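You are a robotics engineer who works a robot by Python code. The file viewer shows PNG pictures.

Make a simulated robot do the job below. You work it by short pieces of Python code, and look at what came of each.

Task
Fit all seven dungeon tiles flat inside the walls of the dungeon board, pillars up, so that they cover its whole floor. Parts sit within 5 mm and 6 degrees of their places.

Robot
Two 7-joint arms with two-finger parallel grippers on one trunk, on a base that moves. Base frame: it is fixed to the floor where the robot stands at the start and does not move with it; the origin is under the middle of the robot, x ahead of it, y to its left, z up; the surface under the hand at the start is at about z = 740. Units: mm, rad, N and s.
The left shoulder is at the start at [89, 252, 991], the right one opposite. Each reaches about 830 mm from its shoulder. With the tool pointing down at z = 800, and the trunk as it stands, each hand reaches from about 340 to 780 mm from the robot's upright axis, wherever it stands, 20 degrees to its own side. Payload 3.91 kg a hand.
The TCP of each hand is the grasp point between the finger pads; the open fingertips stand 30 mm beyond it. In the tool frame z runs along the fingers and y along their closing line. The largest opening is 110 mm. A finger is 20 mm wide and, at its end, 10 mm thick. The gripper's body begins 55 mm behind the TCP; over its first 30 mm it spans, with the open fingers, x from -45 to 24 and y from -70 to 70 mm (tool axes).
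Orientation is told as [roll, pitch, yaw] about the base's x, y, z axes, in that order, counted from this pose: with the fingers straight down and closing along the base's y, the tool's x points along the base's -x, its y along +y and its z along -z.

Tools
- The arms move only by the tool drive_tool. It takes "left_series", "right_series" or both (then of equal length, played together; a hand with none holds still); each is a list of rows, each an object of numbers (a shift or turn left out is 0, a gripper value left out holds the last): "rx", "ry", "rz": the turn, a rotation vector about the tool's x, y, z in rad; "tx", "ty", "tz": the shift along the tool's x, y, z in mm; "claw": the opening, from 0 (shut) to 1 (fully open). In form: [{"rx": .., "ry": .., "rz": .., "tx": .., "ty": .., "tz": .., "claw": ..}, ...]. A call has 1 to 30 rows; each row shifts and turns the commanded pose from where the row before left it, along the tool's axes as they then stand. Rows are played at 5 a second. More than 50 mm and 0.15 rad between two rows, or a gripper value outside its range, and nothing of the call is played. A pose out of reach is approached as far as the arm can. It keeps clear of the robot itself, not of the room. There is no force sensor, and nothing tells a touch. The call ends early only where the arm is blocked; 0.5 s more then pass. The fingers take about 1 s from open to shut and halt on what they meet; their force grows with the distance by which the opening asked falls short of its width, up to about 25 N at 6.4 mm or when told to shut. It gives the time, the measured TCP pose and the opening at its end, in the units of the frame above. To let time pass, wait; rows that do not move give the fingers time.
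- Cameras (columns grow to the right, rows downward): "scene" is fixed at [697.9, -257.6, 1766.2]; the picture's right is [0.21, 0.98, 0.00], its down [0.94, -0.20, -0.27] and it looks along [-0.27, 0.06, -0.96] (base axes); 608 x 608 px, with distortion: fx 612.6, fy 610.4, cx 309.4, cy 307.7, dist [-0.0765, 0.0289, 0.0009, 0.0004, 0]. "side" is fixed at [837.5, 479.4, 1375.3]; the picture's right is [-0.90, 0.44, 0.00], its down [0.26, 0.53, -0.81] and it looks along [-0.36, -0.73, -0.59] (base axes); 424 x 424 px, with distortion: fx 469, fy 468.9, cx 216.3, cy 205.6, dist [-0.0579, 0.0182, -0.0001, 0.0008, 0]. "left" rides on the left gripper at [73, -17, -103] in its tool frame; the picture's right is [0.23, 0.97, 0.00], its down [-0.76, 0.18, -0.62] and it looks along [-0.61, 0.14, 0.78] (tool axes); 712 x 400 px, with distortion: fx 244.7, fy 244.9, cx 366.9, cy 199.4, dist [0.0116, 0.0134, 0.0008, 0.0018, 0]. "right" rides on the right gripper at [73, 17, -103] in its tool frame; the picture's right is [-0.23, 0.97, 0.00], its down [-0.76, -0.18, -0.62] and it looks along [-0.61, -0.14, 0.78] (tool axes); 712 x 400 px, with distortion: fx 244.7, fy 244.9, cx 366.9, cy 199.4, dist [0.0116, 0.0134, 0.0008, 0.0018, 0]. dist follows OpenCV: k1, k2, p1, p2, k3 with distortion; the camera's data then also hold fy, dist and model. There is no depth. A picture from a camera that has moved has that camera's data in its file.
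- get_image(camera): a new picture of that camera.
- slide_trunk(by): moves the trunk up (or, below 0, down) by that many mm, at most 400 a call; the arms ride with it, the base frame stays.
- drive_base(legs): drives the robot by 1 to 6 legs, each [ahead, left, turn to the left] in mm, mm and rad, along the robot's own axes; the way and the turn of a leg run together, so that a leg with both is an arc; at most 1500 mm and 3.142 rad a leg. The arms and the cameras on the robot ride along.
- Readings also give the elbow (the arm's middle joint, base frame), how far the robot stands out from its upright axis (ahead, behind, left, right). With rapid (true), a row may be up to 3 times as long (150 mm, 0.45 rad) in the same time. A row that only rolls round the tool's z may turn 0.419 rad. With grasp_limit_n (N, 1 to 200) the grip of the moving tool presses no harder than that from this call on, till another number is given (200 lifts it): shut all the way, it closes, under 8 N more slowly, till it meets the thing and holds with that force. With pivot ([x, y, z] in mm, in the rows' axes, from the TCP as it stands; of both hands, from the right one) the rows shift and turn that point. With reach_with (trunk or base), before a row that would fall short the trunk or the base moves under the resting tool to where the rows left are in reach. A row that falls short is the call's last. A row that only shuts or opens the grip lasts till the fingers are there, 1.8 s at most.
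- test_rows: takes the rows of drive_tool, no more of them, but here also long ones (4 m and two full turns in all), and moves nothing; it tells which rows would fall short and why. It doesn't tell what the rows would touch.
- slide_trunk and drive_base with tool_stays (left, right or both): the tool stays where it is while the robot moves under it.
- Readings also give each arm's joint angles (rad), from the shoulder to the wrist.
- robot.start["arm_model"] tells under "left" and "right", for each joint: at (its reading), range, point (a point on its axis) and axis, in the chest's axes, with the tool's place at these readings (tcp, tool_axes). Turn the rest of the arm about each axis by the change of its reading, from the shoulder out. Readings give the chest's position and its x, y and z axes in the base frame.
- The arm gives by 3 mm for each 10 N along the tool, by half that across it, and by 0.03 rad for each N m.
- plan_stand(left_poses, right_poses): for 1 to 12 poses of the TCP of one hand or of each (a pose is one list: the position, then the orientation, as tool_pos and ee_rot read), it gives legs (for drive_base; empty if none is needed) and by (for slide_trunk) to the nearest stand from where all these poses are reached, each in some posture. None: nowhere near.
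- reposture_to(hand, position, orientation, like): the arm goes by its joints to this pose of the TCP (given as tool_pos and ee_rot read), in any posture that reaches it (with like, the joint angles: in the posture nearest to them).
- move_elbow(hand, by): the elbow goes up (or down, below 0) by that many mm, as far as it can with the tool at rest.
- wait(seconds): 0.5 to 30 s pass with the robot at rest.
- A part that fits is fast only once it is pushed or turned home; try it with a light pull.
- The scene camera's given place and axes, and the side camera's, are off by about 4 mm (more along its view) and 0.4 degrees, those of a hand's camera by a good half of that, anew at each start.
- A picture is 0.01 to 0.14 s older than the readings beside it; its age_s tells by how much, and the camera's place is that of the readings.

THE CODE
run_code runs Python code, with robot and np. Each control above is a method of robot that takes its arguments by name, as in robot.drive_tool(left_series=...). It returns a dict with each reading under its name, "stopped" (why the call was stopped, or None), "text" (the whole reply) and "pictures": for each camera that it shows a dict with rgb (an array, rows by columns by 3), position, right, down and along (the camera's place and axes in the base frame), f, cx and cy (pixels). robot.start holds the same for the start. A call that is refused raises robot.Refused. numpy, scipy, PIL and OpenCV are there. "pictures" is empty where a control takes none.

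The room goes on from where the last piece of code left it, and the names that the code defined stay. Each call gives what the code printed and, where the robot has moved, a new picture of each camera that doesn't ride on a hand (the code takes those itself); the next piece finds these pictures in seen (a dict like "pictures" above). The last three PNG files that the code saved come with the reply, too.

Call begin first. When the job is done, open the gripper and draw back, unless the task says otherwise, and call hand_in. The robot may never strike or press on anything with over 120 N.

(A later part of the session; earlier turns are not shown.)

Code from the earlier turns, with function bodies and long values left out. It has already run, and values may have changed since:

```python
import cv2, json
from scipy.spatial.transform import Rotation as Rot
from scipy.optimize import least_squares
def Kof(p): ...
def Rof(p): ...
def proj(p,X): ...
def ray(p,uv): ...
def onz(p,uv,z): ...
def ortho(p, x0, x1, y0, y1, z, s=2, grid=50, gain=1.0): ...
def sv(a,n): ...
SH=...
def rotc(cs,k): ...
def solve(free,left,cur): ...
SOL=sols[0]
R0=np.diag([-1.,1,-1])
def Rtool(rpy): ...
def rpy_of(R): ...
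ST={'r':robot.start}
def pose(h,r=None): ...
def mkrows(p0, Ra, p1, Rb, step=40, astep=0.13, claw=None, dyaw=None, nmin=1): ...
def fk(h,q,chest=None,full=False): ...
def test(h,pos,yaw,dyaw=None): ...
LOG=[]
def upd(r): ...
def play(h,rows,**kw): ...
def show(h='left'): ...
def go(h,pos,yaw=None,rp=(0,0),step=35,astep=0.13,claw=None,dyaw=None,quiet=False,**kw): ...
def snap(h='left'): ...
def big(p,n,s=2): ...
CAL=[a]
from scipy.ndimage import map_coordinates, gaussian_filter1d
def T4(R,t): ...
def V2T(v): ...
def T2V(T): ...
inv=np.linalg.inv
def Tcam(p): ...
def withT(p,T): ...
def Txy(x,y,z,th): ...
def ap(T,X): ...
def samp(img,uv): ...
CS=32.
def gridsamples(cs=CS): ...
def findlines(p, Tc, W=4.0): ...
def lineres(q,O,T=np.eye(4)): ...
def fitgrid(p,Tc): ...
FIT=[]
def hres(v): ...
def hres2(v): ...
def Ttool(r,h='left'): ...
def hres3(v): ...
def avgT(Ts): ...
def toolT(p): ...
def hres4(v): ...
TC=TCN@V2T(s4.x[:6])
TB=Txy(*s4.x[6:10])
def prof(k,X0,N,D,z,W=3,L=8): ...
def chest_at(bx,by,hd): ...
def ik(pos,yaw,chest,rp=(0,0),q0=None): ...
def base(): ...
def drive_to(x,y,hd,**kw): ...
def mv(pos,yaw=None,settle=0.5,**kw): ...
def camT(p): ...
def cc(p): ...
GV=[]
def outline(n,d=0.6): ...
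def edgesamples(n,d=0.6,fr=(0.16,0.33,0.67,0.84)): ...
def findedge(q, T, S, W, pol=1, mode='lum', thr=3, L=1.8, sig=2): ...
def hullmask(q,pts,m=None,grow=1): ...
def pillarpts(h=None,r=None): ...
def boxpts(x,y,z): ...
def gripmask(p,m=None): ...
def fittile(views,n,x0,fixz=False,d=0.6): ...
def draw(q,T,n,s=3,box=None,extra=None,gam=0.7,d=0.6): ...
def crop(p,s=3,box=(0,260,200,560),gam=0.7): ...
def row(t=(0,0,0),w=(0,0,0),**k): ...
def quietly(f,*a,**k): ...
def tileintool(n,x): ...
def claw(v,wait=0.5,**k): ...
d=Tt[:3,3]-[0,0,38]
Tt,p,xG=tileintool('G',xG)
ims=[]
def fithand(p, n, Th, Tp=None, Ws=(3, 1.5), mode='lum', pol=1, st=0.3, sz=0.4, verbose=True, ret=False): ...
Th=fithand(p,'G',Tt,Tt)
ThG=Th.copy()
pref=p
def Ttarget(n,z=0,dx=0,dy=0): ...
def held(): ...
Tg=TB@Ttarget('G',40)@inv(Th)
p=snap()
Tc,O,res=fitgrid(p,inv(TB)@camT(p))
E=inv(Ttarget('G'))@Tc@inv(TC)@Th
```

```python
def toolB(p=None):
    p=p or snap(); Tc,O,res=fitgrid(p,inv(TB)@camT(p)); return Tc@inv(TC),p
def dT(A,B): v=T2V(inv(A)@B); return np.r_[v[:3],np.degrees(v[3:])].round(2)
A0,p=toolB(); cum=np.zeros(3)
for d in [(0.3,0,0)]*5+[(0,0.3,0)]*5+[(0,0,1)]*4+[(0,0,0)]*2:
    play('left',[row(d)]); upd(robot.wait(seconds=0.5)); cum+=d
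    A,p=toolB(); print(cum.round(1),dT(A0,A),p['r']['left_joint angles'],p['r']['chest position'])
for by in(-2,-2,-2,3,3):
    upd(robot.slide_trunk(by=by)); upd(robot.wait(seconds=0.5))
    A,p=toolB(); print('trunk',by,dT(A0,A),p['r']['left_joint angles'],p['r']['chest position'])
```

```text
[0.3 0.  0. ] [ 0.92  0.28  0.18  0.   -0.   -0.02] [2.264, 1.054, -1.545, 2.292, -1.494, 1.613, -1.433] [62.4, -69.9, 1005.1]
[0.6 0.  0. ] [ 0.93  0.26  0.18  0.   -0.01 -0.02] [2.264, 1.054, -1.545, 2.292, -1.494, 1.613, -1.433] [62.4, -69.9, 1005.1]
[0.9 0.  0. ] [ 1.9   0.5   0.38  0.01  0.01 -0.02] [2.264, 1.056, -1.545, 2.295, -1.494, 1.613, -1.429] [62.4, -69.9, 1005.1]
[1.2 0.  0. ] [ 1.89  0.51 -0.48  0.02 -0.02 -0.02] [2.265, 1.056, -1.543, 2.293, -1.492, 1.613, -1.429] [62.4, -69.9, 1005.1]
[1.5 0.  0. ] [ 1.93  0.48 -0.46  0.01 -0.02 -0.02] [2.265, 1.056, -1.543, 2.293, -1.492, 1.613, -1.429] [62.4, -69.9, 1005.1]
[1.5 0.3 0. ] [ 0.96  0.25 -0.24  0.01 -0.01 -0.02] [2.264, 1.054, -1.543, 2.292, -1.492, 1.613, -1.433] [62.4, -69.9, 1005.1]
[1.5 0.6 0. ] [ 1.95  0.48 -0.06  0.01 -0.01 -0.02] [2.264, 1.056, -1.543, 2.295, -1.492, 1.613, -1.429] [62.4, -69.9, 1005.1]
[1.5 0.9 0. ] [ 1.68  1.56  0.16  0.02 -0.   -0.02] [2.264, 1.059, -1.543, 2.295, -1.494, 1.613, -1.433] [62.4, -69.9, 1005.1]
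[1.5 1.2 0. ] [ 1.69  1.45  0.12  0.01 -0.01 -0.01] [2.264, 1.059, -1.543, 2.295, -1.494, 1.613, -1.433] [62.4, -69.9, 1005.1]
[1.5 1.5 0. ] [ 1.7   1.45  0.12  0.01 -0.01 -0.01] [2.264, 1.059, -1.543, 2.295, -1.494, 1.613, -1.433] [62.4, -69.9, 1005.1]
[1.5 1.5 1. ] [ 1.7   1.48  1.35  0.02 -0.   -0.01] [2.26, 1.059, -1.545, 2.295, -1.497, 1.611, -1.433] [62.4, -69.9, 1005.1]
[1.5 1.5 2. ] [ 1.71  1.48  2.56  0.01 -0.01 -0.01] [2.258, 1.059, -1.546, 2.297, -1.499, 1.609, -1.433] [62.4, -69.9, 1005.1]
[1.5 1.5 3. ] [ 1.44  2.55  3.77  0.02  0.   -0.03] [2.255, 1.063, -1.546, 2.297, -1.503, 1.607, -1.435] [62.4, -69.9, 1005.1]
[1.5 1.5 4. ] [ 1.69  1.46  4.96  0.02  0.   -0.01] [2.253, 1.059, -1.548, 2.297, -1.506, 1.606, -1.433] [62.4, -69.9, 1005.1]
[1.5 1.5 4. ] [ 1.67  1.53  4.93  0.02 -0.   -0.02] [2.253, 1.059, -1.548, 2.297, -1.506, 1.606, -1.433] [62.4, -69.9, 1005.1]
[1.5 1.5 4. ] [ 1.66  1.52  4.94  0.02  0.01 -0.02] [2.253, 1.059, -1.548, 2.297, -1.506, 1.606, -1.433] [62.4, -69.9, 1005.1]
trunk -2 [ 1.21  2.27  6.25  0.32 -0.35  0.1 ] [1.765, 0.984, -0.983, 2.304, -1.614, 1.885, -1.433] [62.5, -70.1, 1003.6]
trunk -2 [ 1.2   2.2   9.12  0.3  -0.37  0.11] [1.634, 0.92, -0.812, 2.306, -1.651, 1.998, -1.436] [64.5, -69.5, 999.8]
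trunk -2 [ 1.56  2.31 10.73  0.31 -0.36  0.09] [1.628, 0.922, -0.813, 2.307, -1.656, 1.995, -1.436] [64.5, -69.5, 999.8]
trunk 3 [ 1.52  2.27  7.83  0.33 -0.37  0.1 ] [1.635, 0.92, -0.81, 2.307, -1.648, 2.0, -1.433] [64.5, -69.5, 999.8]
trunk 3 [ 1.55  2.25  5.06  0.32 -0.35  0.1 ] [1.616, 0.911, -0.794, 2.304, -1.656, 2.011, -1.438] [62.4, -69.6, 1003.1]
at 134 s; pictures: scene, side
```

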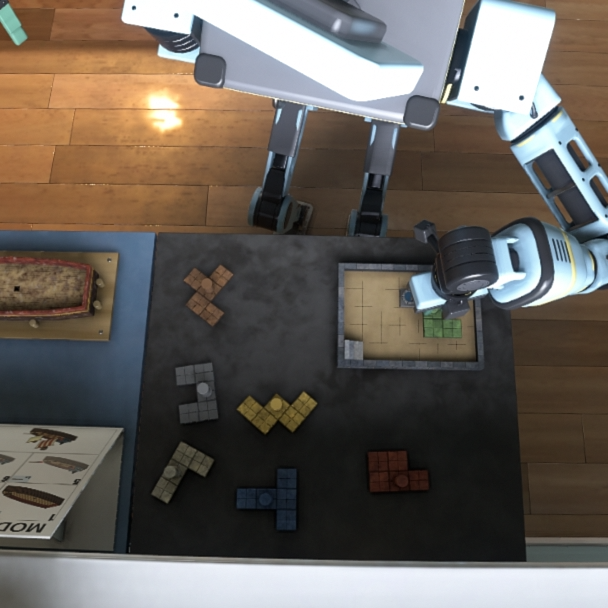

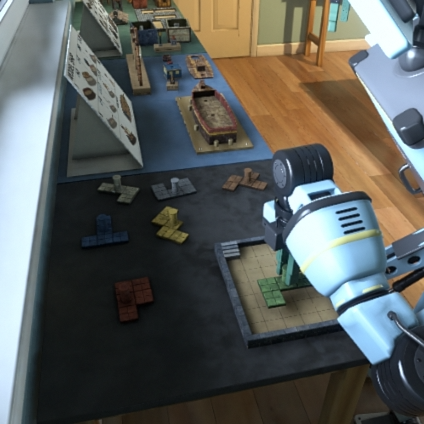

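```python
print(ST['r']['left_elbow'])
upd(robot.move_elbow(hand='left',by=150)); upd(robot.wait(seconds=0.5)); show(); print(ST['r']['left_elbow']); held()
def state(n,Th,goal):
    A,p=toolB(); Tt=A@Th                       # tile in board
    e=Tt[:3,3]-goal[:3,3]; w=Rot.from_matrix(Tt[:3,:3]@goal[:3,:3].T).as_rotvec()
    return A,p,e,w
def correct(A,Th,e,w,gain=1.0,step=8):
    # move the tile by -e, turn it by -w about its own centre (board axes)
    Tt=A@Th; Tn=Tt.copy(); Tn[:3,3]-=gain*np.asarray(e); Tn[:3,:3]=Rot.from_rotvec(-gain*np.asarray(w)).as_matrix()@Tt[:3,:3]
    B=Tn@inv(Th); rows=mkrows(A[:3,3],A[:3,:3],B[:3,3],B[:3,:3],step=step,astep=0.05)
    play('left',rows); upd(robot.wait(seconds=0.5))
def rep(e,w,p): print('e',e.round(2),'w',np.degrees(w).round(2),'width',p['r']['left_width'])
def servo(n,Th,goal,tol=0.55,atol=0.3,ztol=0.8,it=8):
    for i in range(it):
        A,p,e,w=state(n,Th,goal); rep(e,w,p); held()
        bad=abs(e)>[tol,tol,ztol]; badw=abs(np.degrees(w))>[0.5,0.5,atol]
        if not bad.any() and not badw.any(): return A,p,e,w,True
        correct(A,Th,e*np.where(bad,1,0.3),w*badw,gain=1.0 if abs(e).max()>2 else 0.7)
    A,p,e,w=state(n,Th,goal); rep(e,w,p); return A,p,e,w,False
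A,p,e,w,ok=servo('G',Th,Ttarget('G',21))
sv(draw(withT(p,TC),Th,'G',box=(0,260,130,600)),'a.png')
```

```text
[469.9, 294.6, 884.6]
left [469.1, 11.7, 826.4] [-0.11 -0.17  1.49] w 17.4 q [2.436, 1.054, -1.773, 2.3, -1.482, 1.496, -1.442] t 137.0
[471.3, 319.4, 1036.1]
e [-2.62  1.8  15.09] w [-0.43 -0.7  -0.17] width 17.4
e [-0.28  0.26  0.23] w [-0.45 -0.2  -0.17] width 17.4
at 138 s; pictures: scene, side, a.png
```

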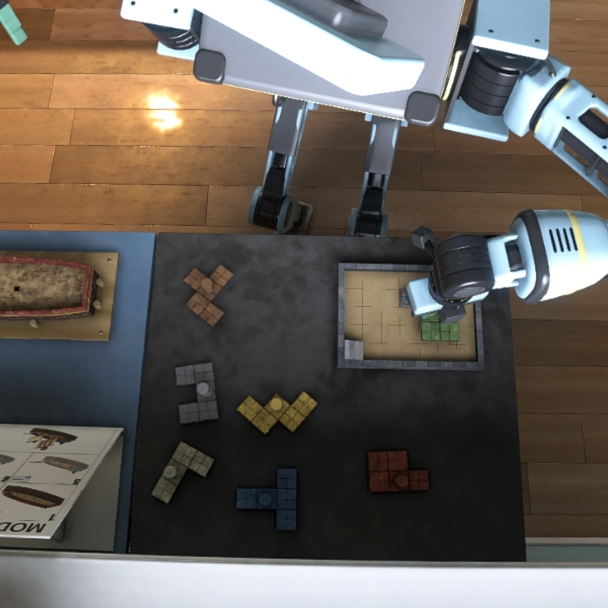

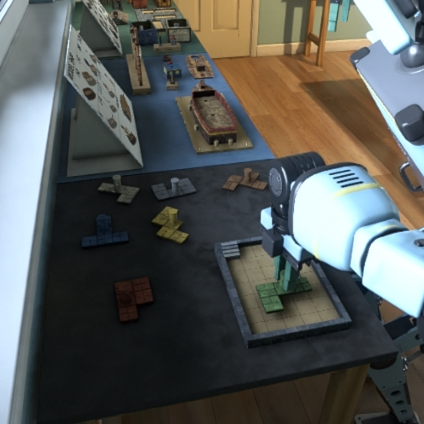

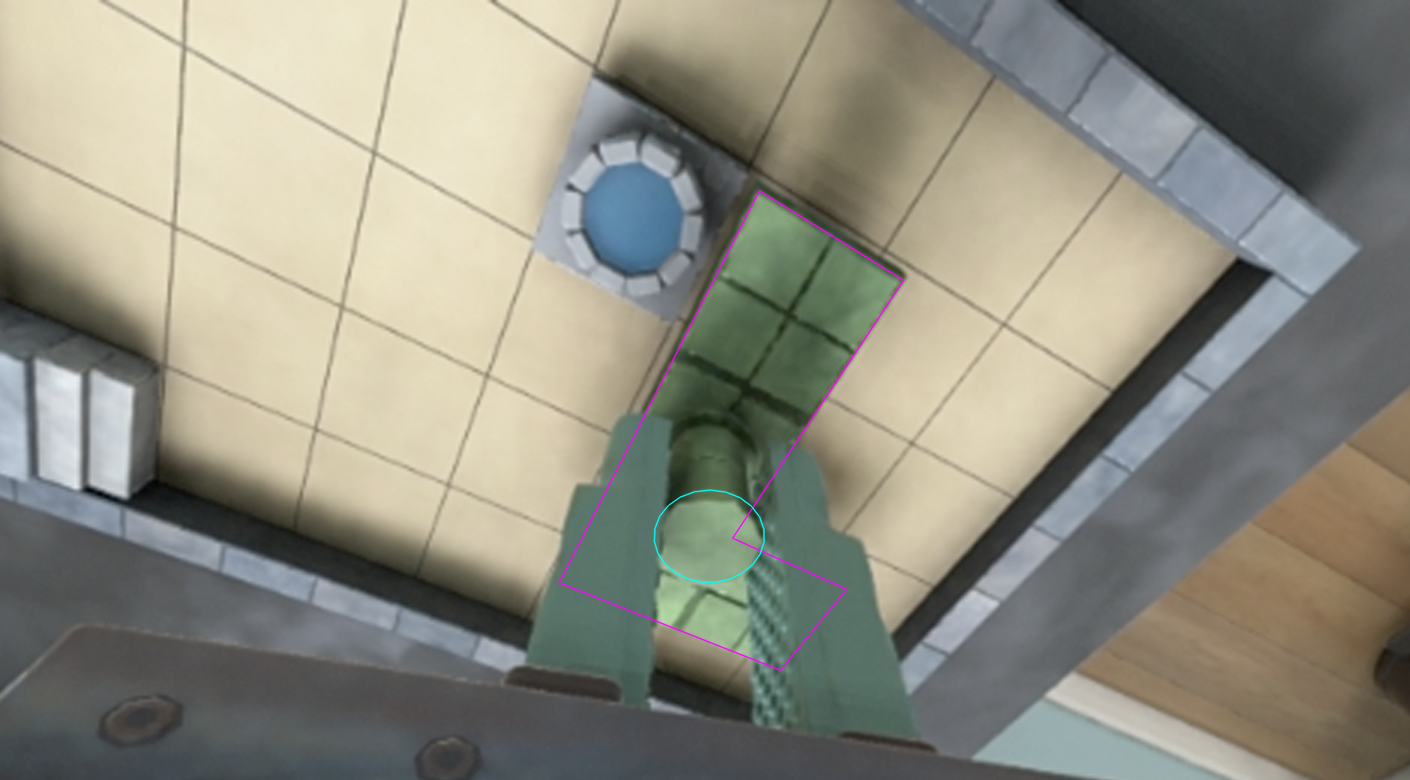

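```python
A,p,e,w,ok=servo('G',Th,Ttarget('G',13))
A,p,e,w,ok=servo('G',Th,Ttarget('G',9.5),it=4)
for i in range(3):
    play('left',[row((0,0,0.8))]); upd(robot.wait(seconds=0.5)); A,p,e,w=state('G',Th,Ttarget('G',0)); rep(e,w,p); print(p['r']['left_tool_pos'])
sv(draw(withT(p,TC),Th,'G',box=(0,260,130,600)),'a.png')
```

```text
e [-0.27  0.26  8.23] w [-0.45 -0.2  -0.17] width 17.4
e [ 0.26  0.35 -0.3 ] w [-0.45 -0.21 -0.18] width 17.4
e [0.26 0.35 3.2 ] w [-0.45 -0.21 -0.18] width 17.4
e [0.28 0.38 1.01] w [-0.46 -0.19 -0.16] width 17.4
e [ 0.27  0.36 -0.17] w [-0.46 -0.2  -0.17] width 17.4
e [0.26 0.36 8.13] w [-0.47 -0.21 -0.17] width 17.4
[472.6, 10.0, 798.6]
e [0.26 0.35 8.14] w [-0.47 -0.21 -0.17] width 17.4
[472.6, 9.9, 798.7]
e [0.28 0.39 7.01] w [-0.47 -0.19 -0.16] width 17.4
[470.9, 9.6, 798.5]
at 144 s; pictures: scene, side, a.png
```

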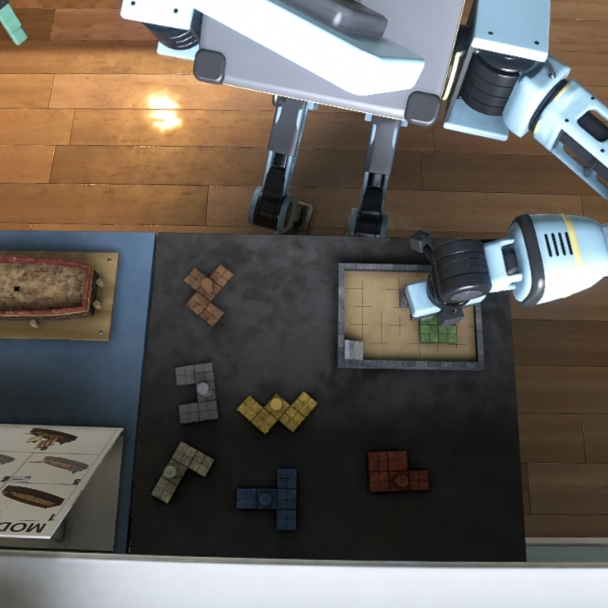

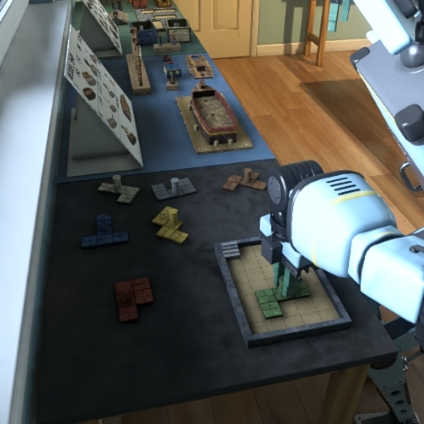

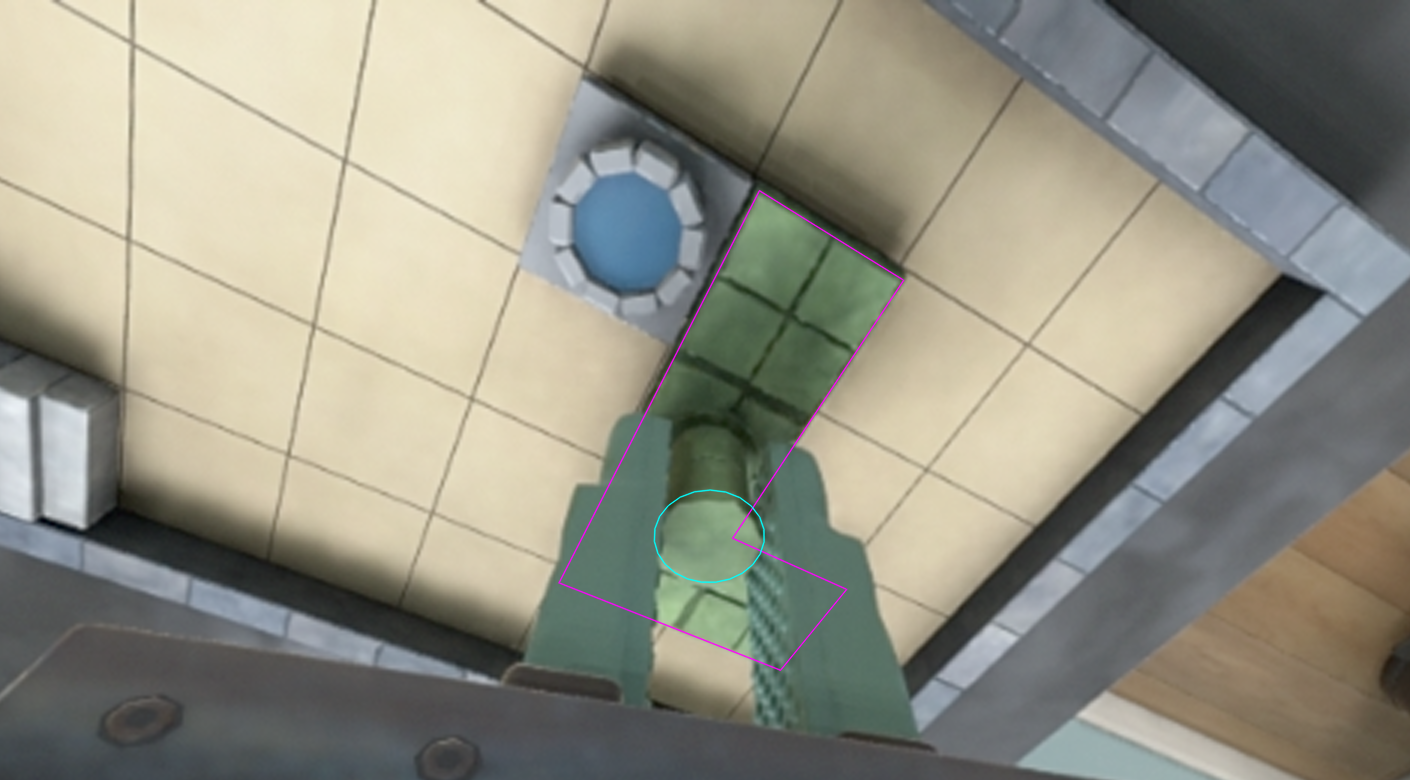

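```python
ps=[p]
for i in range(3):
    play('left',[row((0,0,0.8))]); upd(robot.wait(seconds=0.5)); A,p,e,w=state('G',Th,Ttarget('G',0)); rep(e,w,p); print(p['r']['left_tool_pos']); ps.append(p)
sv(np.hstack([draw(withT(p,TC),Th,'G',box=(40,230,310,440)) for p in ps]),'a.png')
```

```text
e [0.27 0.33 6.23] w [-0.46 -0.2  -0.17] width 17.4
[472.5, 9.6, 798.2]
e [0.27 0.34 6.25] w [-0.46 -0.2  -0.17] width 17.4
[472.5, 9.6, 798.3]
e [ 0.33 -0.22  5.53] w [-0.26 -0.29 -0.11] width 17.4
[473.1, 9.1, 796.6]
at 147 s; pictures: scene, side, a.png
```

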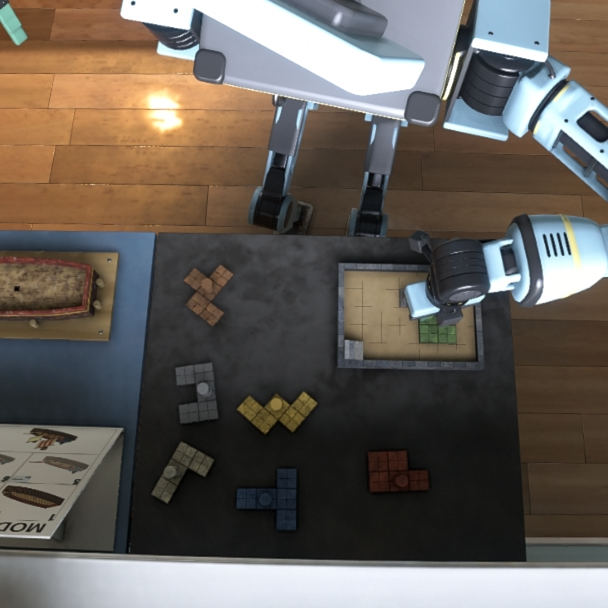

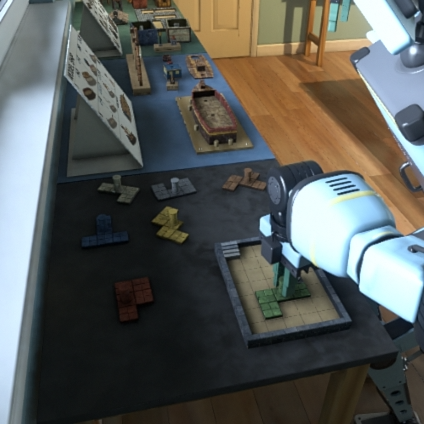

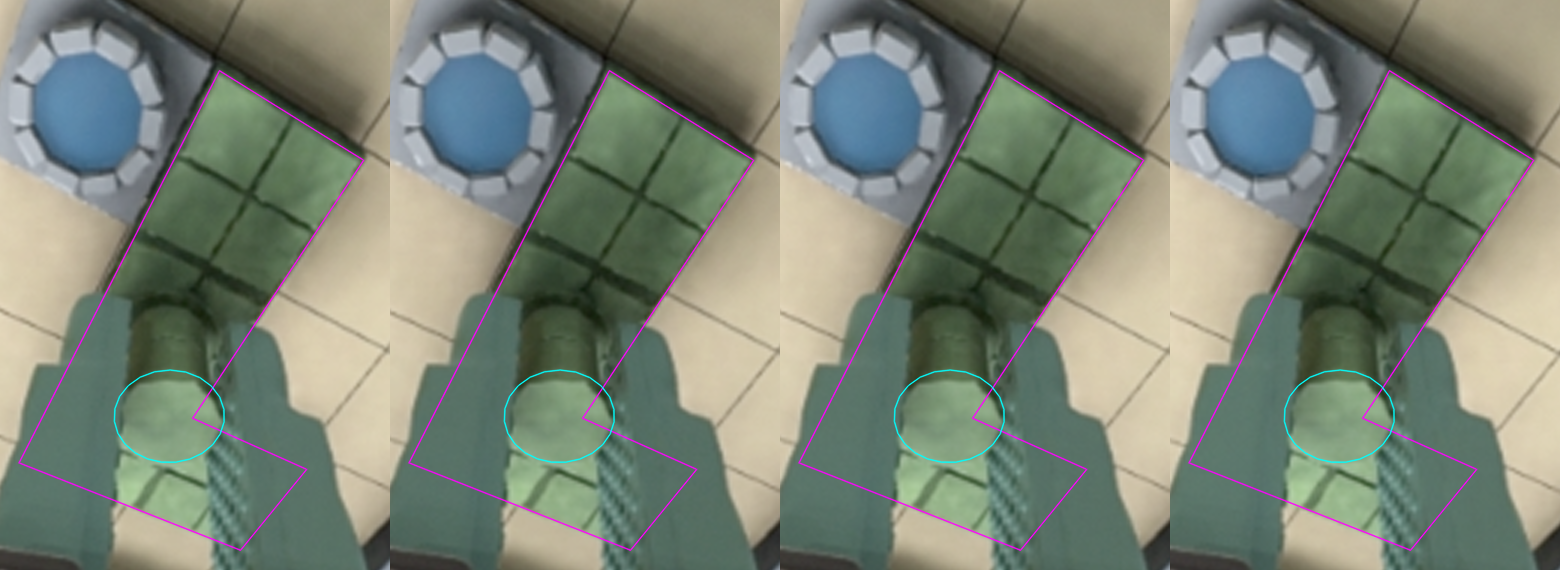

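```python
claw(0.28); A,p,e,w=state('G',Th,Ttarget('G',0)); rep(e,w,p)
play('left',[row((0,0,-10))]*5); upd(robot.wait(seconds=0.5)); claw(0.8); show()
A,p=toolB(); V1=[(p,A)]
pos=pose('left')[0]
mv(pos+[10,10,-5],1.6); A,p=toolB(); V1.append((p,A))
ims=[]
for p,A in V1:
    q=withT(p,A@TC); o=ortho(q,-55,55,0,90,6.5,7,grid=0)
    for a,b,N in outline('G'):
        X=ap(Ttarget('G'),[np.r_[a,0],np.r_[b,0]]); u=((X[:,[1,0]]-[0,-55])*7*16).round().astype(int); cv2.line(o,tuple(map(int,u[0])),tuple(map(int,u[1])),(255,0,255),1,cv2.LINE_AA,4)
    ims.append(o)
sv(np.hstack(ims),'a.png')
```

```text
e [ 0.19 -0.27  5.55] w [-0.26  0.18 -0.12] width 30.6
left [472.3, 8.4, 844.8] [0.23 0.52 1.49] w 87.8 q [2.477, 1.042, -1.749, 2.274, -1.412, 1.532, -1.456] t 151.3
left [484.3, 19.5, 838.9] [ 0.    0.34 91.67] w 87.8 q [2.456, 1.08, -1.77, 2.258, -1.456, 1.513, 0.066] t 154.9
at 155 s; pictures: scene, side, a.png
```

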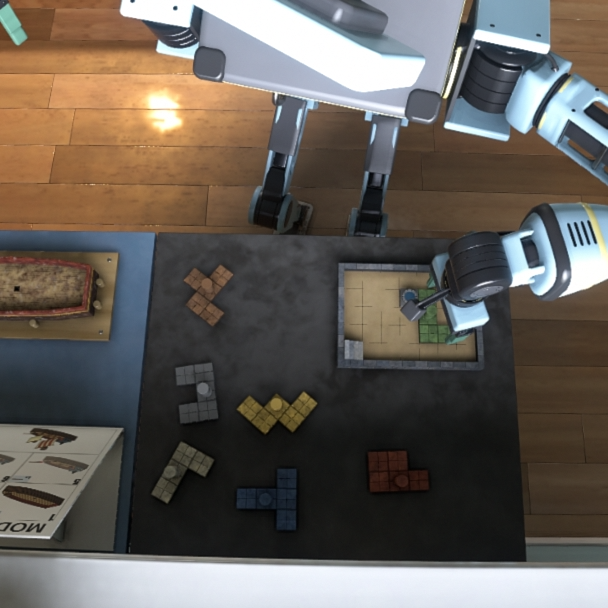

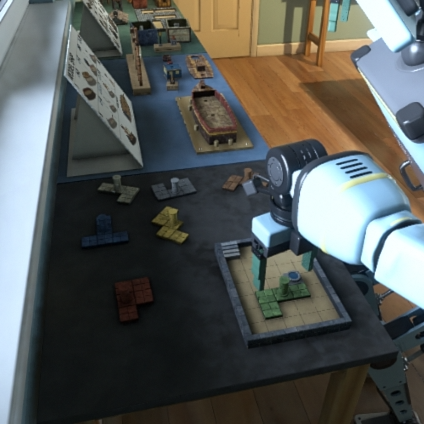

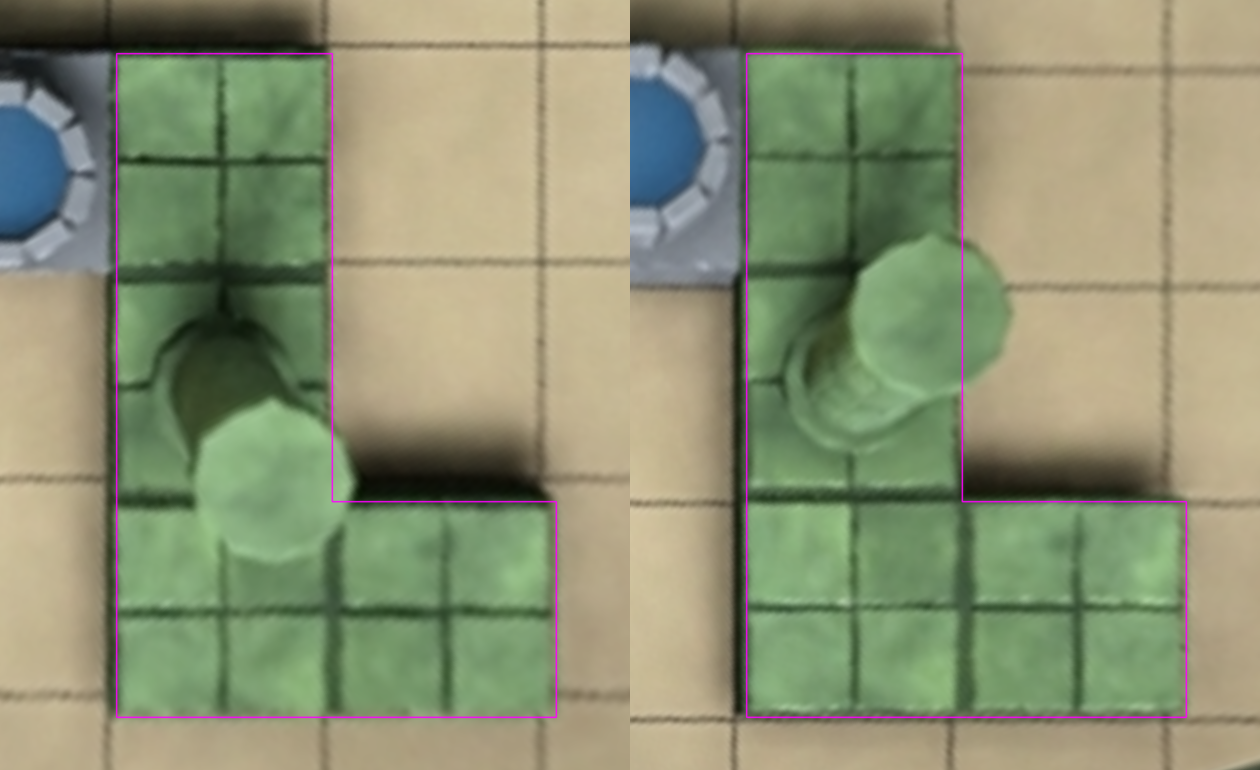

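```python
VIEWS=[(p,f[0]) for p,f in zip(CAL,FIT)]+[(p,A@TC) for p,A in V1]
WALLS={'near':((-85.9,0),(0,1),(-1,0),122),'far':((85.9,0),(0,1),(1,0),122),'left':((0,-117.9),(1,0),(0,-1),90),'right':((0,117.9),(1,0),(0,1),90)}
def stairmask(q,m): return hullmask(q,boxpts((47,81),(-113,-79),(0,27)),m)
def strip(p,Tc,wn,h,across=np.arange(-8,8.01,0.2)):
    c,D,N,L=WALLS[wn]; al=np.arange(-L,L,0.2)
    X=np.r_[c,h]+np.r_[D,0]*al[None,:,None]+np.r_[N,0]*across[:,None,None]
    q=withT(p,Tc); uv=proj(q,X); m=stairmask(q,gripmask(p))
    ok=(uv[...,0]>1)&(uv[...,0]<710)&(uv[...,1]>1)&(uv[...,1]<398); u=np.clip(uv.round().astype(int),0,[711,399]); ok&=m[u[...,1],u[...,0]]==0
    g=cv2.remap(p['rgb'].astype(np.float32).mean(2),uv[...,0].astype(np.float32),uv[...,1].astype(np.float32),cv2.INTER_CUBIC)
    return al,np.where(ok,g,np.nan)
import warnings; warnings.simplefilter('ignore')
for h in(11,11.5,11.75,12,12.25,12.5,13):
    sc_=[]
    for wn in WALLS:
        Pf=np.array([np.log(strip(p,Tc,wn,h,np.arange(-3,3.01,0.5))[1].mean(0)) for p,Tc in VIEWS])
        Pf=gaussian_filter1d(Pf,2,axis=1)-gaussian_filter1d(Pf,8,axis=1); sc_.append(np.nanmean(np.nanvar(Pf,0))/np.nanvar(Pf))
    print(h,np.round(sc_,3))
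ims=[]
for wn in WALLS:
    S=np.array([strip(p,Tc,wn,12)[1] for p,Tc in VIEWS]); S=S/np.nanmedian(S[:,25:55],axis=(1,2))[:,None,None]
    m=np.nan_to_num(np.nanmedian(S,0)); ims.append(np.pad(np.clip(m*150,0,255),((5,5),(0,1220-m.shape[1]))))
    pr=np.nanmedian(m[:,100:-100],1); g=np.gradient(pr); print(wn,'edges',-8+0.2*g[:40].argmax(),-8+0.2*(40+g[40:].argmin()))
sv(np.vstack(ims).astype(np.uint8),'a.png')
```

```text
11 [0.379 0.324 0.555 0.495]
11.5 [0.271 0.243 0.447 0.378]
11.75 [0.218 0.204 0.377 0.316]
12 [0.169 0.166 0.299 0.255]
12.25 [0.128 0.134 0.222 0.201]
12.5 [0.094 0.107 0.155 0.155]
13 [0.055 0.073 0.084 0.105]
near edges -5.0 5.0
far edges -4.4 4.800000000000001
left edges -5.0 4.800000000000001
right edges -4.8 5.200000000000001
at 155 s; pictures: a.png
```

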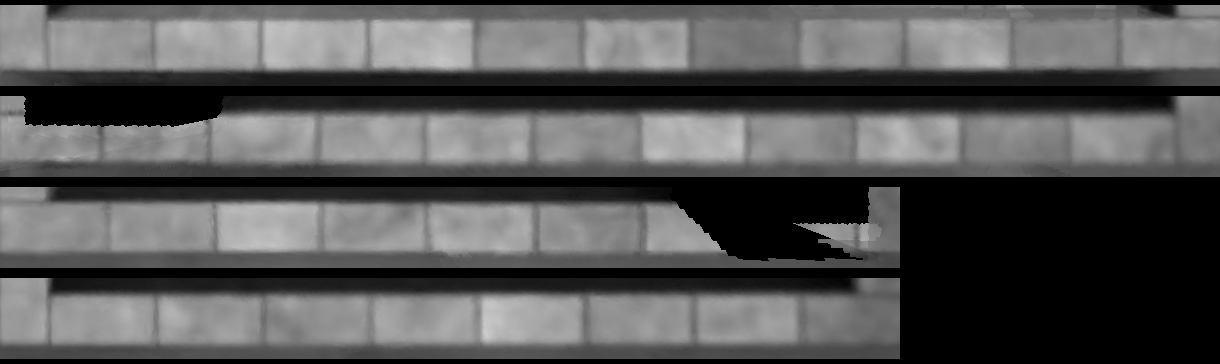

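```python
for h in(12.8,13,13.2,13.4,13.6,14):
    sc_=[]
    for wn in WALLS:
        Pf=np.array([np.log(strip(p,Tc,wn,h,np.arange(-3,3.01,0.5))[1].mean(0)) for p,Tc in VIEWS])
        Pf=gaussian_filter1d(Pf,2,axis=1)-gaussian_filter1d(Pf,8,axis=1); sc_.append(np.nanmean(np.nanvar(Pf,0))/np.nanvar(Pf))
    print(h,np.round(sc_,3))
HW=13.2
from scipy.signal import find_peaks
WE={};WT={}
for wn in WALLS:
    S=np.array([strip(p,Tc,wn,HW)[1] for p,Tc in VIEWS]); S=S/np.nanmedian(S[:,25:55],axis=(1,2))[:,None,None]
    ee=[]
    for s_ in S:
        pr=np.nanmedian(s_[:,100:-100],1)
        if np.isnan(pr).any(): continue
        g=np.gradient(pr); i=5+g[5:25].argmax(); j=55+g[55:75].argmin()
        sub=lambda i:-8+0.2*(i+0.5*(g[i-1]-g[i+1])/(g[i-1]-2*g[i]+g[i+1]))
        ee.append((sub(i) if g[i]>0.03 else np.nan,sub(j) if g[j]<-0.03 else np.nan))
    ee=np.array(ee); WE[wn]=np.nanmedian(ee,0); print(wn,WE[wn].round(2),ee.T.round(1).tolist())
    al=np.arange(-WALLS[wn][3],WALLS[wn][3],0.2)
    Pf=np.log(S[:,25:56].mean(1)); Pf=gaussian_filter1d(Pf,2,axis=1)-gaussian_filter1d(Pf,8,axis=1); t=np.nanmedian(Pf,0); WT[wn]=(al,t)
    pk,_=find_peaks(-np.nan_to_num(t),height=0.035,distance=60); WT[wn]=(al,t,pk); print('  joints',al[pk].round(1))
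```

```text
12.8 [0.065 0.083 0.099 0.117]
13 [0.055 0.073 0.084 0.105]
13.2 [0.052 0.067 0.084 0.104]
13.4 [0.056 0.068 0.102 0.114]
13.6 [0.068 0.074 0.135 0.136]
14 [0.11  0.1   0.234 0.203]
near [-5.51  4.45] [[nan, nan, -5.2, -5.3, -5.3, -5.3, -5.5, -5.5, -5.6, -5.6, -5.5, -5.2, -5.7], [4.5, 4.9, 4.8, 4.7, 4.7, 4.4, 4.4, 4.4, 4.3, 4.4, 4.4, 4.8, 4.3]]
  joints [-112.6  -91.2  -69.8  -48.4  -26.8   -6.    16.    36.8   58.4   79.8  101. ]
far [-5.4  4.4] [[-5.7, -5.6, -5.3, -5.5, -5.4, -5.3, -5.4, -5.4, -5.1, -5.3, -5.4, -5.4], [3.9, 4.5, 4.4, 4.3, 4.5, 4.3, 4.4, 4.5, 4.6, 4.7, 4.0, 4.4]]
  joints [-58.4 -37.2 -15.6   5.2  27.4  48.2  70.   90.8 112.6]
left [-5.62  4.19] [[-5.6, -5.6, -5.6, -5.6, -5.4, -5.5, -5.8, -5.7], [4.1, 4.1, 4.2, 4.2, 4.2, 4.3, 4.4, 4.1]]
  joints [-68.8 -47.4 -26.   -4.8  16.8  37.8]
right [-5.62  4.24] [[-5.5, -5.6, -5.6, -5.7, -5.5, -5.9, -5.7, -5.7, -5.5, -5.6, -5.6, -5.6], [4.3, 4.4, 4.2, 4.2, 4.2, 4.3, 4.0, 4.2, 4.1, 4.3, 4.4, 4.3]]
  joints [-80.2 -58.8 -37.2 -16.2   5.2  26.8  48.   69.6]
at 155 s; pictures: none, as the robot has not moved
```

```python
TT=6.6   # tile thickness
PLACED={'G':Ttarget('G',TT,0.2,-0.1)}
def tilemask(q,T,n,m,grow=1):
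    for r,c in SH[n]: m=hullmask(q,ap(T,boxpts((r*CS-16,r*CS+16),(c*CS-16,c*CS+16),(0,-TT))),m,grow)
    return hullmask(q,ap(T,pillarpts()),m,grow)
def boardmask(p,Tc,hold=None):
    q=withT(p,Tc); m=stairmask(q,gripmask(p)); m=hullmask(q,boxpts((-48,-16),(-16,16),(0,14)),m)
    m2=m.copy()
    for n,T in PLACED.items():
        m=hullmask(q,ap(T,pillarpts()),m); m2=tilemask(q,T,n,m2)
    if hold:
        m=tilemask(withT(p,TC),hold[1],hold[0],m); m2=tilemask(withT(p,TC),hold[1],hold[0],m2)
    return m>0,m2>0
def vis(uv,m):
    u=np.clip(uv.round().astype(int),0,[711,399])
    return ((uv[...,0]>1)&(uv[...,0]<710)&(uv[...,1]>1)&(uv[...,1]<398)&~m[u[...,1],u[...,0]])
def findwalls(p,Tc,m,W):
    q=withT(p,Tc); q['mask']=m; g=p['rgb'].astype(np.float32).mean(2); out=[]; S=[]
    for wn,(c,D,N,L) in WALLS.items():
        c,D,N=np.r_[c,HW],np.r_[D,0.],np.r_[N,0.]; al,t,pk=WT[wn]; nW=int(W/0.2)+1
        X=c+D*al[None,:,None]+N*np.arange(-3,3.01,0.5)[:,None,None]; uv=proj(q,X); ok=vis(uv,m).all(0)
        f=np.log(np.maximum(samp(g,np.clip(uv,0,800)).mean(0),1)); f=gaussian_filter1d(f,2)-gaussian_filter1d(f,8)
        for k in pk:
            if k-20-nW<0 or k+21+nW>len(al) or not ok[k-20-nW:k+21+nW].all(): continue
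            tt=t[k-15:k+16]; tt=tt-tt.mean()
            if np.isnan(tt).any(): continue
            sc_=np.array([np.dot(tt,f[k+j-15:k+j+16])/np.linalg.norm(tt)/(f[k+j-15:k+j+16].std()*31**.5+1e-9) for j in range(-nW,nW+1)])
            i=sc_.argmax()
            if i in(0,len(sc_)-1) or sc_[i]<0.8: continue
            sh=0.2*(i-nW+0.5*(sc_[i-1]-sc_[i+1])/(sc_[i-1]-2*sc_[i]+sc_[i+1]))
            out.append(np.r_[c+D*al[k],N,proj(q,c+D*(al[k]+sh))])
        for a_ in np.arange(-L+16,L-15,10.7):
            S.append(np.r_[c+D*a_+N*WE[wn][0],D,-N]); S.append(np.r_[c+D*a_+N*WE[wn][1],D,N])
    E=findedge(q,np.eye(4),np.array(S),min(W,3),pol=1,thr=8,L=3)
    return np.array(out).reshape(-1,8),E[:,:8]
def fitboard(p,Tc=None,hold=None,grid=True,Ws=(4,2,1.0),verbose=False):
    T0=inv(TB)@camT(p); Tc=T0 if Tc is None else Tc
    for W in Ws:
        m,m2=boardmask(p,Tc,hold); J,E=findwalls(p,Tc,m,W); G_=np.zeros((0,8))
        if grid:
            G_=findlines(p,Tc,W).reshape(-1,8)
            if len(G_):
                q=withT(p,Tc); N=np.c_[-G_[:,4],G_[:,3],G_[:,5]]
                G_=G_[np.all([vis(proj(q,G_[:,:3]+G_[:,3:6]*a_+N*b_),m2) for a_ in(-3.5,3.5) for b_ in(-2.5,2.5)],0)]
        O=np.vstack([G_,J,E]); wt=np.r_[np.full(len(G_),1/0.07),np.full(len(J),1/0.1),np.full(len(E),1/0.3)]
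        def f(v):
            T=Tc@V2T(v); dv=Rot.from_matrix(T[:3,:3]@T0[:3,:3].T).as_rotvec()
            return np.r_[lineres(withT(p,T),O)*wt,dv/0.003,(T[:3,3]-T0[:3,3])/2]
        s=least_squares(f,np.zeros(6),loss='soft_l1',f_scale=1.5,x_scale=[1,1,1,.005,.005,.005]); Tc=Tc@V2T(s.x)
    ST['nfit']=(len(G_),len(J),len(E),round(float(np.median(abs(s.fun))),2))
    if verbose: print(ST['nfit'])
    return Tc
tipp=inv(TC)@np.r_[0,0,40,1]
for p,Tc0 in VIEWS[1:]:
    Ta=fitboard(p,grid=False); n1=ST['nfit']; Tb=fitboard(p)
    print(n1,((Ta-Tc0)@tipp)[:3].round(2),np.degrees(Rot.from_matrix(Ta[:3,:3]@Tc0[:3,:3].T).as_rotvec()).round(2),ST['nfit'],((Tb-Tc0)@tipp)[:3].round(2))
for p in ps[::3]:
    Tc0=toolB(p)[0]@TC; Ta=fitboard(p,grid=False,hold=('G',ThG)); print(ST['nfit'],((Ta-Tc0)@tipp)[:3].round(2),np.degrees(Rot.from_matrix(Ta[:3,:3]@Tc0[:3,:3].T).as_rotvec()).round(2))
```

```text
(0, 25, 86, 0.34) [ 0.12  0.07 -0.05] [-0.05 -0.01 -0.01] (98, 25, 86, 0.57) [ 0.02  0.04 -0.02]
(0, 18, 75, 0.33) [ 0.16  0.08 -0.05] [-0.04  0.02 -0.02] (101, 18, 75, 0.5) [ 0.03  0.01 -0.02]
(0, 14, 58, 0.23) [ 0.02  0.08 -0.15] [ 0.   -0.07 -0.01] (54, 14, 58, 0.3) [ 0.01 -0.   -0.04]
(0, 17, 65, 0.23) [ 0.19 -0.06 -0.09] [0.02 0.03 0.01] (92, 17, 65, 0.33) [ 0.08 -0.01 -0.03]
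(0, 12, 53, 0.24) [ 0.06 -0.   -0.1 ] [0.04 0.01 0.  ] (84, 12, 53, 0.28) [ 0.   -0.01 -0.03]
(0, 12, 50, 0.18) [-0.14 -0.07 -0.03] [ 0.04 -0.11 -0.06] (96, 12, 50, 0.41) [-0.   -0.   -0.04]
(0, 23, 84, 0.22) [-0.14 -0.11 -0.09] [ 0.06 -0.04 -0.02] (101, 23, 84, 0.32) [-0.03 -0.06 -0.03]
(0, 17, 72, 0.34) [-0.1  -0.06 -0.04] [ 0.07 -0.   -0.02] (94, 17, 72, 0.36) [-0.03 -0.01 -0.01]
(0, 13, 59, 0.17) [-0.   -0.18  0.08] [ 0.12  0.02 -0.05] (90, 13, 59, 0.35) [ 0.05 -0.06 -0.02]
(0, 19, 77, 0.33) [ 0.08 -0.18 -0.08] [ 0.08  0.1  -0.03] (97, 19, 77, 0.36) [ 0.09 -0.09 -0.  ]
(0, 15, 57, 0.28) [ 0.1   0.15 -0.11] [-0.1  -0.04 -0.02] (71, 15, 57, 0.31) [ 0.01  0.04 -0.04]
(0, 15, 56, 0.2) [-0.    0.1  -0.07] [-0.05  0.06  0.01] (56, 15, 56, 0.3) [0.   0.02 0.01]
(0, 10, 45, 0.45) [ 0.09  0.05 -0.05] [-0.05 -0.05 -0.02]
(0, 10, 44, 0.49) [ 0.11  0.02 -0.04] [-0.04 -0.08 -0.03]
at 155 s; pictures: none, as the robot has not moved
```

```python
def groovesamples(n):
    cs=set(SH[n]); S=[]
    for r,c in cs:
        o=np.array([r,c])*CS
        for D in((1,0),(0,1)):
            D=np.array(D); N=np.array([-D[1],D[0]])
            if (r,c)!=(0,0):
                for a_ in(-11,-6,6,11): S.append(np.r_[o+D*a_,0,D,0,N,0])
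        for N in((1,0),(0,1)):
            if (r+N[0],c+N[1]) in cs:
                N=np.array(N); D=np.array([-N[1],N[0]])
                for a_ in(-11,-6,6,11): S.append(np.r_[o+N*16+D*a_,0,D,0,N,0])
    return np.array(S,float)
def findvalley(q,T,S,W,L=2.0):
    ts=np.arange(-W-2.2,W+2.21,0.1); al=np.linspace(-L,L,7)
    PT=S[:,None,None,:3]+S[:,None,None,6:9]*ts[None,:,None,None]+S[:,None,None,3:6]*al[None,None,:,None]
    uv=proj(q,ap(T,PT)); ok=vis(uv,q['mask']).all((1,2))
    f=gaussian_filter1d(samp(q['rgb'].astype(float).mean(2),np.clip(uv,0,800)).mean(2),4,axis=1,mode='nearest'); out=[]
    for k in np.where(ok)[0]:
        v=(f[k,:-44]+f[k,44:])/2-f[k,22:-22]; i=v.argmax()
        if i in(0,len(v)-1) or v[i]<0.08*f[k].mean() or abs(f[k,i]-f[k,i+44])>2*v[i]: continue
        t=ts[22+i]+0.05*(v[i-1]-v[i+1])/(v[i-1]-2*v[i]+v[i+1])
        out.append(np.r_[S[k,:6],proj(q,ap(T,S[k,:3]+S[k,6:9]*t)),t,v[i],S[k,6:9]])
    return np.array(out).reshape(-1,13)
def fitflat(qs,n,x0,edges=True,zfix=None,Ws=(2.5,1.2),verbose=True):
    x=np.r_[x0[:4],0.]; SE=edgesamples(n,fr=(0.1,0.2,0.3,0.4,0.6,0.7,0.8,0.9)); SG=groovesamples(n)
    for W in Ws:
        T=Txy(*x[:4]); Os=[]
        for q in qs:
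            q=dict(q); q['mask']=hullmask(q,ap(T,pillarpts()),q.get('m0',gripmask(q)).copy())>0
            Os.append((q,findvalley(q,T,SG,W),findedge(q,T,SE,W,L=1.2) if edges else np.zeros((0,13))))
        def f(v):
            out=[]
            for q,G_,E in Os:
                E=E.copy(); E[:,:3]-=E[:,10:13]*v[4]; out+=[lineres(q,np.vstack([G_,E]),Txy(*v[:4]))]
            return np.r_[np.concatenate(out),v[4]*0.1,0 if zfix is None else (v[2]-zfix)*30]
        s=least_squares(f,x,loss='soft_l1',f_scale=0.25,x_scale=[1,1,1,.02,1]); x=s.x
    if verbose: print(n,x[:3].round(2),np.degrees(x[3]).round(2),'d',round(0.6+x[4],2),[(len(a),len(b)) for _,a,b in Os],np.median(abs(s.fun)).round(2))
    return x
qs=[withT(p,A@TC) for p,A in V1]
x0=np.r_[Ttarget('G',TT)[:3,3],-np.pi/2]
fitflat(qs,'G',x0,edges=False)
for q in qs: fitflat([q],'G',x0,edges=False)
for p in GV: fitflat([cc(p)],'G',[723.4,27.8,749,np.radians(-16.2)])
_=fitflat([cc(p) for p in GV],'G',[723.4,27.8,749,np.radians(-16.2)])
```

```text
G [-0.09 31.43  7.57] -89.9 d 0.6 [(29, 0), (32, 0)] 0.17
G [-0.11 31.38  7.57] -89.97 d 0.6 [(29, 0)] 0.15
G [-0.07 31.43  7.63] -89.86 d 0.6 [(32, 0)] 0.15
G [722.51  27.01 750.38] -16.36 d 0.85 [(34, 72)] 0.14
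G [723.12  27.62 750.23] -16.16 d 0.88 [(31, 72)] 0.18
G [723.45  27.39 750.04] -16.23 d 0.76 [(27, 76)] 0.14
G [723.29  27.62 749.36] -16.17 d 0.72 [(34, 72), (31, 72), (27, 76)] 0.23
at 155 s; pictures: none, as the robot has not moved
```

```python
TT=7.57; PLACED['G']=Txy(-0.09,31.43,TT,np.radians(-89.9))
def fithand(p,n,Th,Tp=None,Ws=(2.5,1.2),edges=True,st=0.3,sz=0.5,verbose=True):
    q=withT(p,TC); SE=edgesamples(n,fr=(0.1,0.2,0.3,0.4,0.6,0.7,0.8,0.9)); SG=groovesamples(n); Tp=Th.copy() if Tp is None else Tp
    gm=gripmask(p)
    for W in Ws:
        q['mask']=hullmask(q,ap(Th,pillarpts()),gm.copy())>0
        G_=findvalley(q,Th,SG,W); E=findedge(q,Th,SE,W,L=1.2) if edges else np.zeros((0,13))
        def f(v):
            T=Th@V2T(v); E2=E.copy(); E2[:,:3]-=E[:,10:13]*v[6]
            return np.r_[lineres(q,np.vstack([G_,E2]),T),(T[:2,2]-Tp[:2,2])*57.3/st*0.25,(T[2,3]-Tp[2,3])/sz*0.25,(v[6]-0.23)/0.1*0.25]
        s=least_squares(f,np.zeros(7),loss='soft_l1',f_scale=0.3,x_scale=[1,1,1,.02,.02,.02,1]); Th=Th@V2T(s.x)
    if verbose: print('in hand',Th[:3,3].round(2),np.degrees(Rot.from_matrix(R0@Th[:3,:3]).as_euler('xyz')).round(2),'n',len(G_),len(E),'d',round(0.6+s.x[6],2),'res',np.median(abs(s.fun)).round(2))
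    return Th
i0=[i for i,p in enumerate(LOG) if p is pref][0]; ppre=LOG[i0-6]; print(ppre['r']['left_width'])
x=fitflat([cc(ppre)],'G',[719.7,17,750,np.radians(-28.2)]); Tp=inv(toolT(ppre))@Txy(*x[:4]); print(Tp[:3,3].round(2))
for k in(0,1,2): T1=fithand(LOG[i0+k],'G',Tp,Tp)
T1=fithand(LOG[i0],'G',Tp,Tp)
for p in ps:
    T2=fithand(p,'G',T1,T1,edges=False); A=toolB(p)[0]
    print((A@T1)[:3,3].round(2),(A@T2)[:3,3].round(2),np.degrees(Rot.from_matrix((A@T1)[:3,:3]).as_euler('xyz')).round(2))
```

```text
33.6
G [719.07  16.06 750.34] -28.18 d 0.95 [(17, 37)] 0.18
[-0.29  0.39 36.43]
in hand [-0.33 -0.14 36.86] [  -0.     -0.03 -105.04] n 10 30 d 0.94 res 0.14
in hand [-0.41 -0.26 36.42] [   1.86    0.43 -105.27] n 10 28 d 0.96 res 0.12
in hand [-0.89 -0.33 37.31] [  -0.02    0.04 -104.99] n 10 29 d 0.97 res 0.18
in hand [-0.33 -0.14 36.86] [  -0.     -0.03 -105.04] n 10 30 d 0.94 res 0.14
in hand [-0.27  0.01 36.97] [  -0.06   -0.09 -104.96] n 11 0 d 0.83 res 0.1
[-0.38 31.92  8.81] [-0.49 32.05  8.7 ] [ -0.33  -0.2  -90.07]
in hand [-0.28  0.03 36.97] [  -0.05   -0.08 -104.94] n 11 0 d 0.83 res 0.12
[-0.39 31.86  8.02] [-0.49 32.01  7.91] [ -0.33  -0.19 -90.08]
in hand [-0.27  0.02 36.96] [  -0.06   -0.09 -104.93] n 11 0 d 0.83 res 0.11
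[-0.4  31.87  8.05] [-0.49 32.01  7.94] [ -0.33  -0.19 -90.08]
in hand [-0.38  0.1  36.98] [  -0.06   -0.09 -104.82] n 11 0 d 0.83 res 0.11
[-0.34 31.31  7.33] [-0.36 31.55  7.21] [ -0.23   0.01 -90.03]
at 155 s; pictures: none, as the robot has not moved
```

```python
ZT=750.2
def locate(n,x0,views):
    x,_=quietly(fittile,views,n,np.r_[x0[0],x0[1],ZT-1,x0[3]],fixz=True)
    x,_=quietly(fittile,views,n,x,fixz=True)
    return fitflat([cc(p) for p in views],n,x)[:4]
mv([560,-20,880],0.3)
p0,Ra=pose('left'); rows=mkrows(p0,Ra,np.array([727,-108,850.]),Rtool([0,0,-0.925]),step=60,astep=0.3)+[row((0,0,30)),row((0,0,33))]
print(robot.test_rows(left_series=rows)['text'])
```

```text
left [559.1, -21.0, 878.7] [ 0.06  0.17 17.3 ] w 87.8 q [2.438, 0.916, -1.66, 1.911, -1.393, 1.621, -1.403] t 158.0
left hand would fall short: row 5, 6, 7 (row 5: joint 7 at its end (1 is at the shoulder); short by 14.0 mm and 0.087 rad; another posture of the arm reaches the last pose; with reach_with the robot looks for a place from which the rows are in reach)
at 158 s; pictures: scene, side
```

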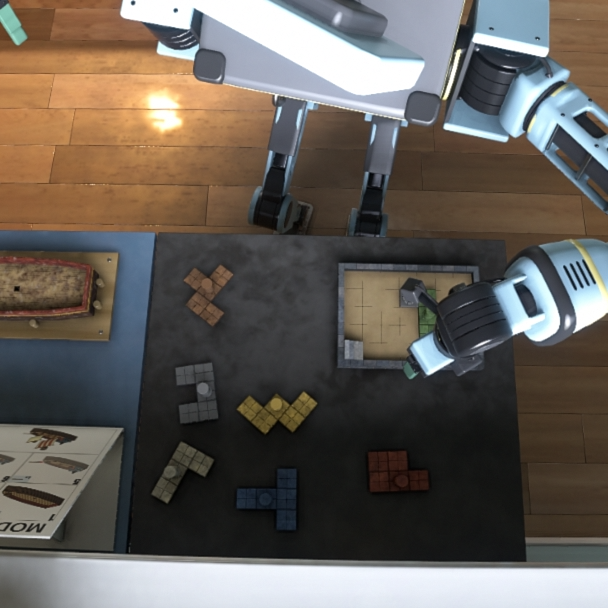

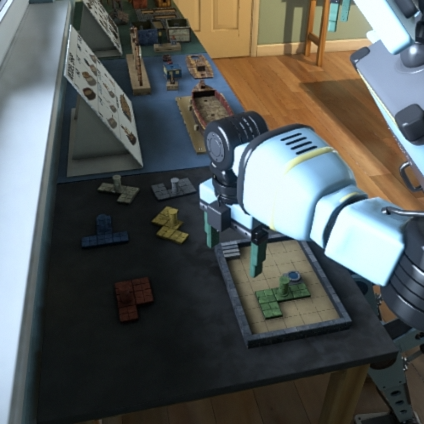

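```python
for st in[(-8,-40,-0.45),(64,-74,-0.45),(80,-50,-0.45),(80,-20,-0.55)]:
    q,e=ik(np.array([727,-108,787.]),-0.925,chest_at(*st)); print(st,q.round(2),round(e,1))
mv([560,-20,920],0.3)
drive_to(80,-50,-0.45)
p0,Ra=pose('left'); rows=mkrows(p0,Ra,np.array([727,-108,850.]),Rtool([0,0,-0.925]),step=60,astep=0.3)+[row((0,0,30)),row((0,0,33))]
print(robot.test_rows(left_series=rows)['text'])
```

```text
(-8, -40, -0.45) [ 2.21  0.5  -1.64  1.07 -1.57  1.5  -3.  ] 26.3
(64, -74, -0.45) [ 2.26  0.68 -1.7   1.41 -1.51  1.49 -2.89] 0.0
(80, -50, -0.45) [ 2.26  0.64 -1.7   1.43 -1.51  1.48 -2.82] 0.0
(80, -20, -0.55) [ 2.26  0.73 -1.7   1.49 -1.52  1.48 -2.76] 0.0
left [558.4, -19.9, 920.8] [ 0.11 -0.29 17.02] w 87.8 q [2.498, 0.902, -1.609, 1.88, -1.337, 1.703, -1.414] t 159.3
base [ 83.4   -46.     -0.445] [556.0, 320.0, 562.0, 588.0]
left [647.1, -30.3, 920.6] [ 0.11 -0.23 16.84] w 87.8 q [2.496, 0.902, -1.609, 1.88, -1.339, 1.703, -1.414] t 160.7
every row is in reach
at 161 s; pictures: scene, side
```

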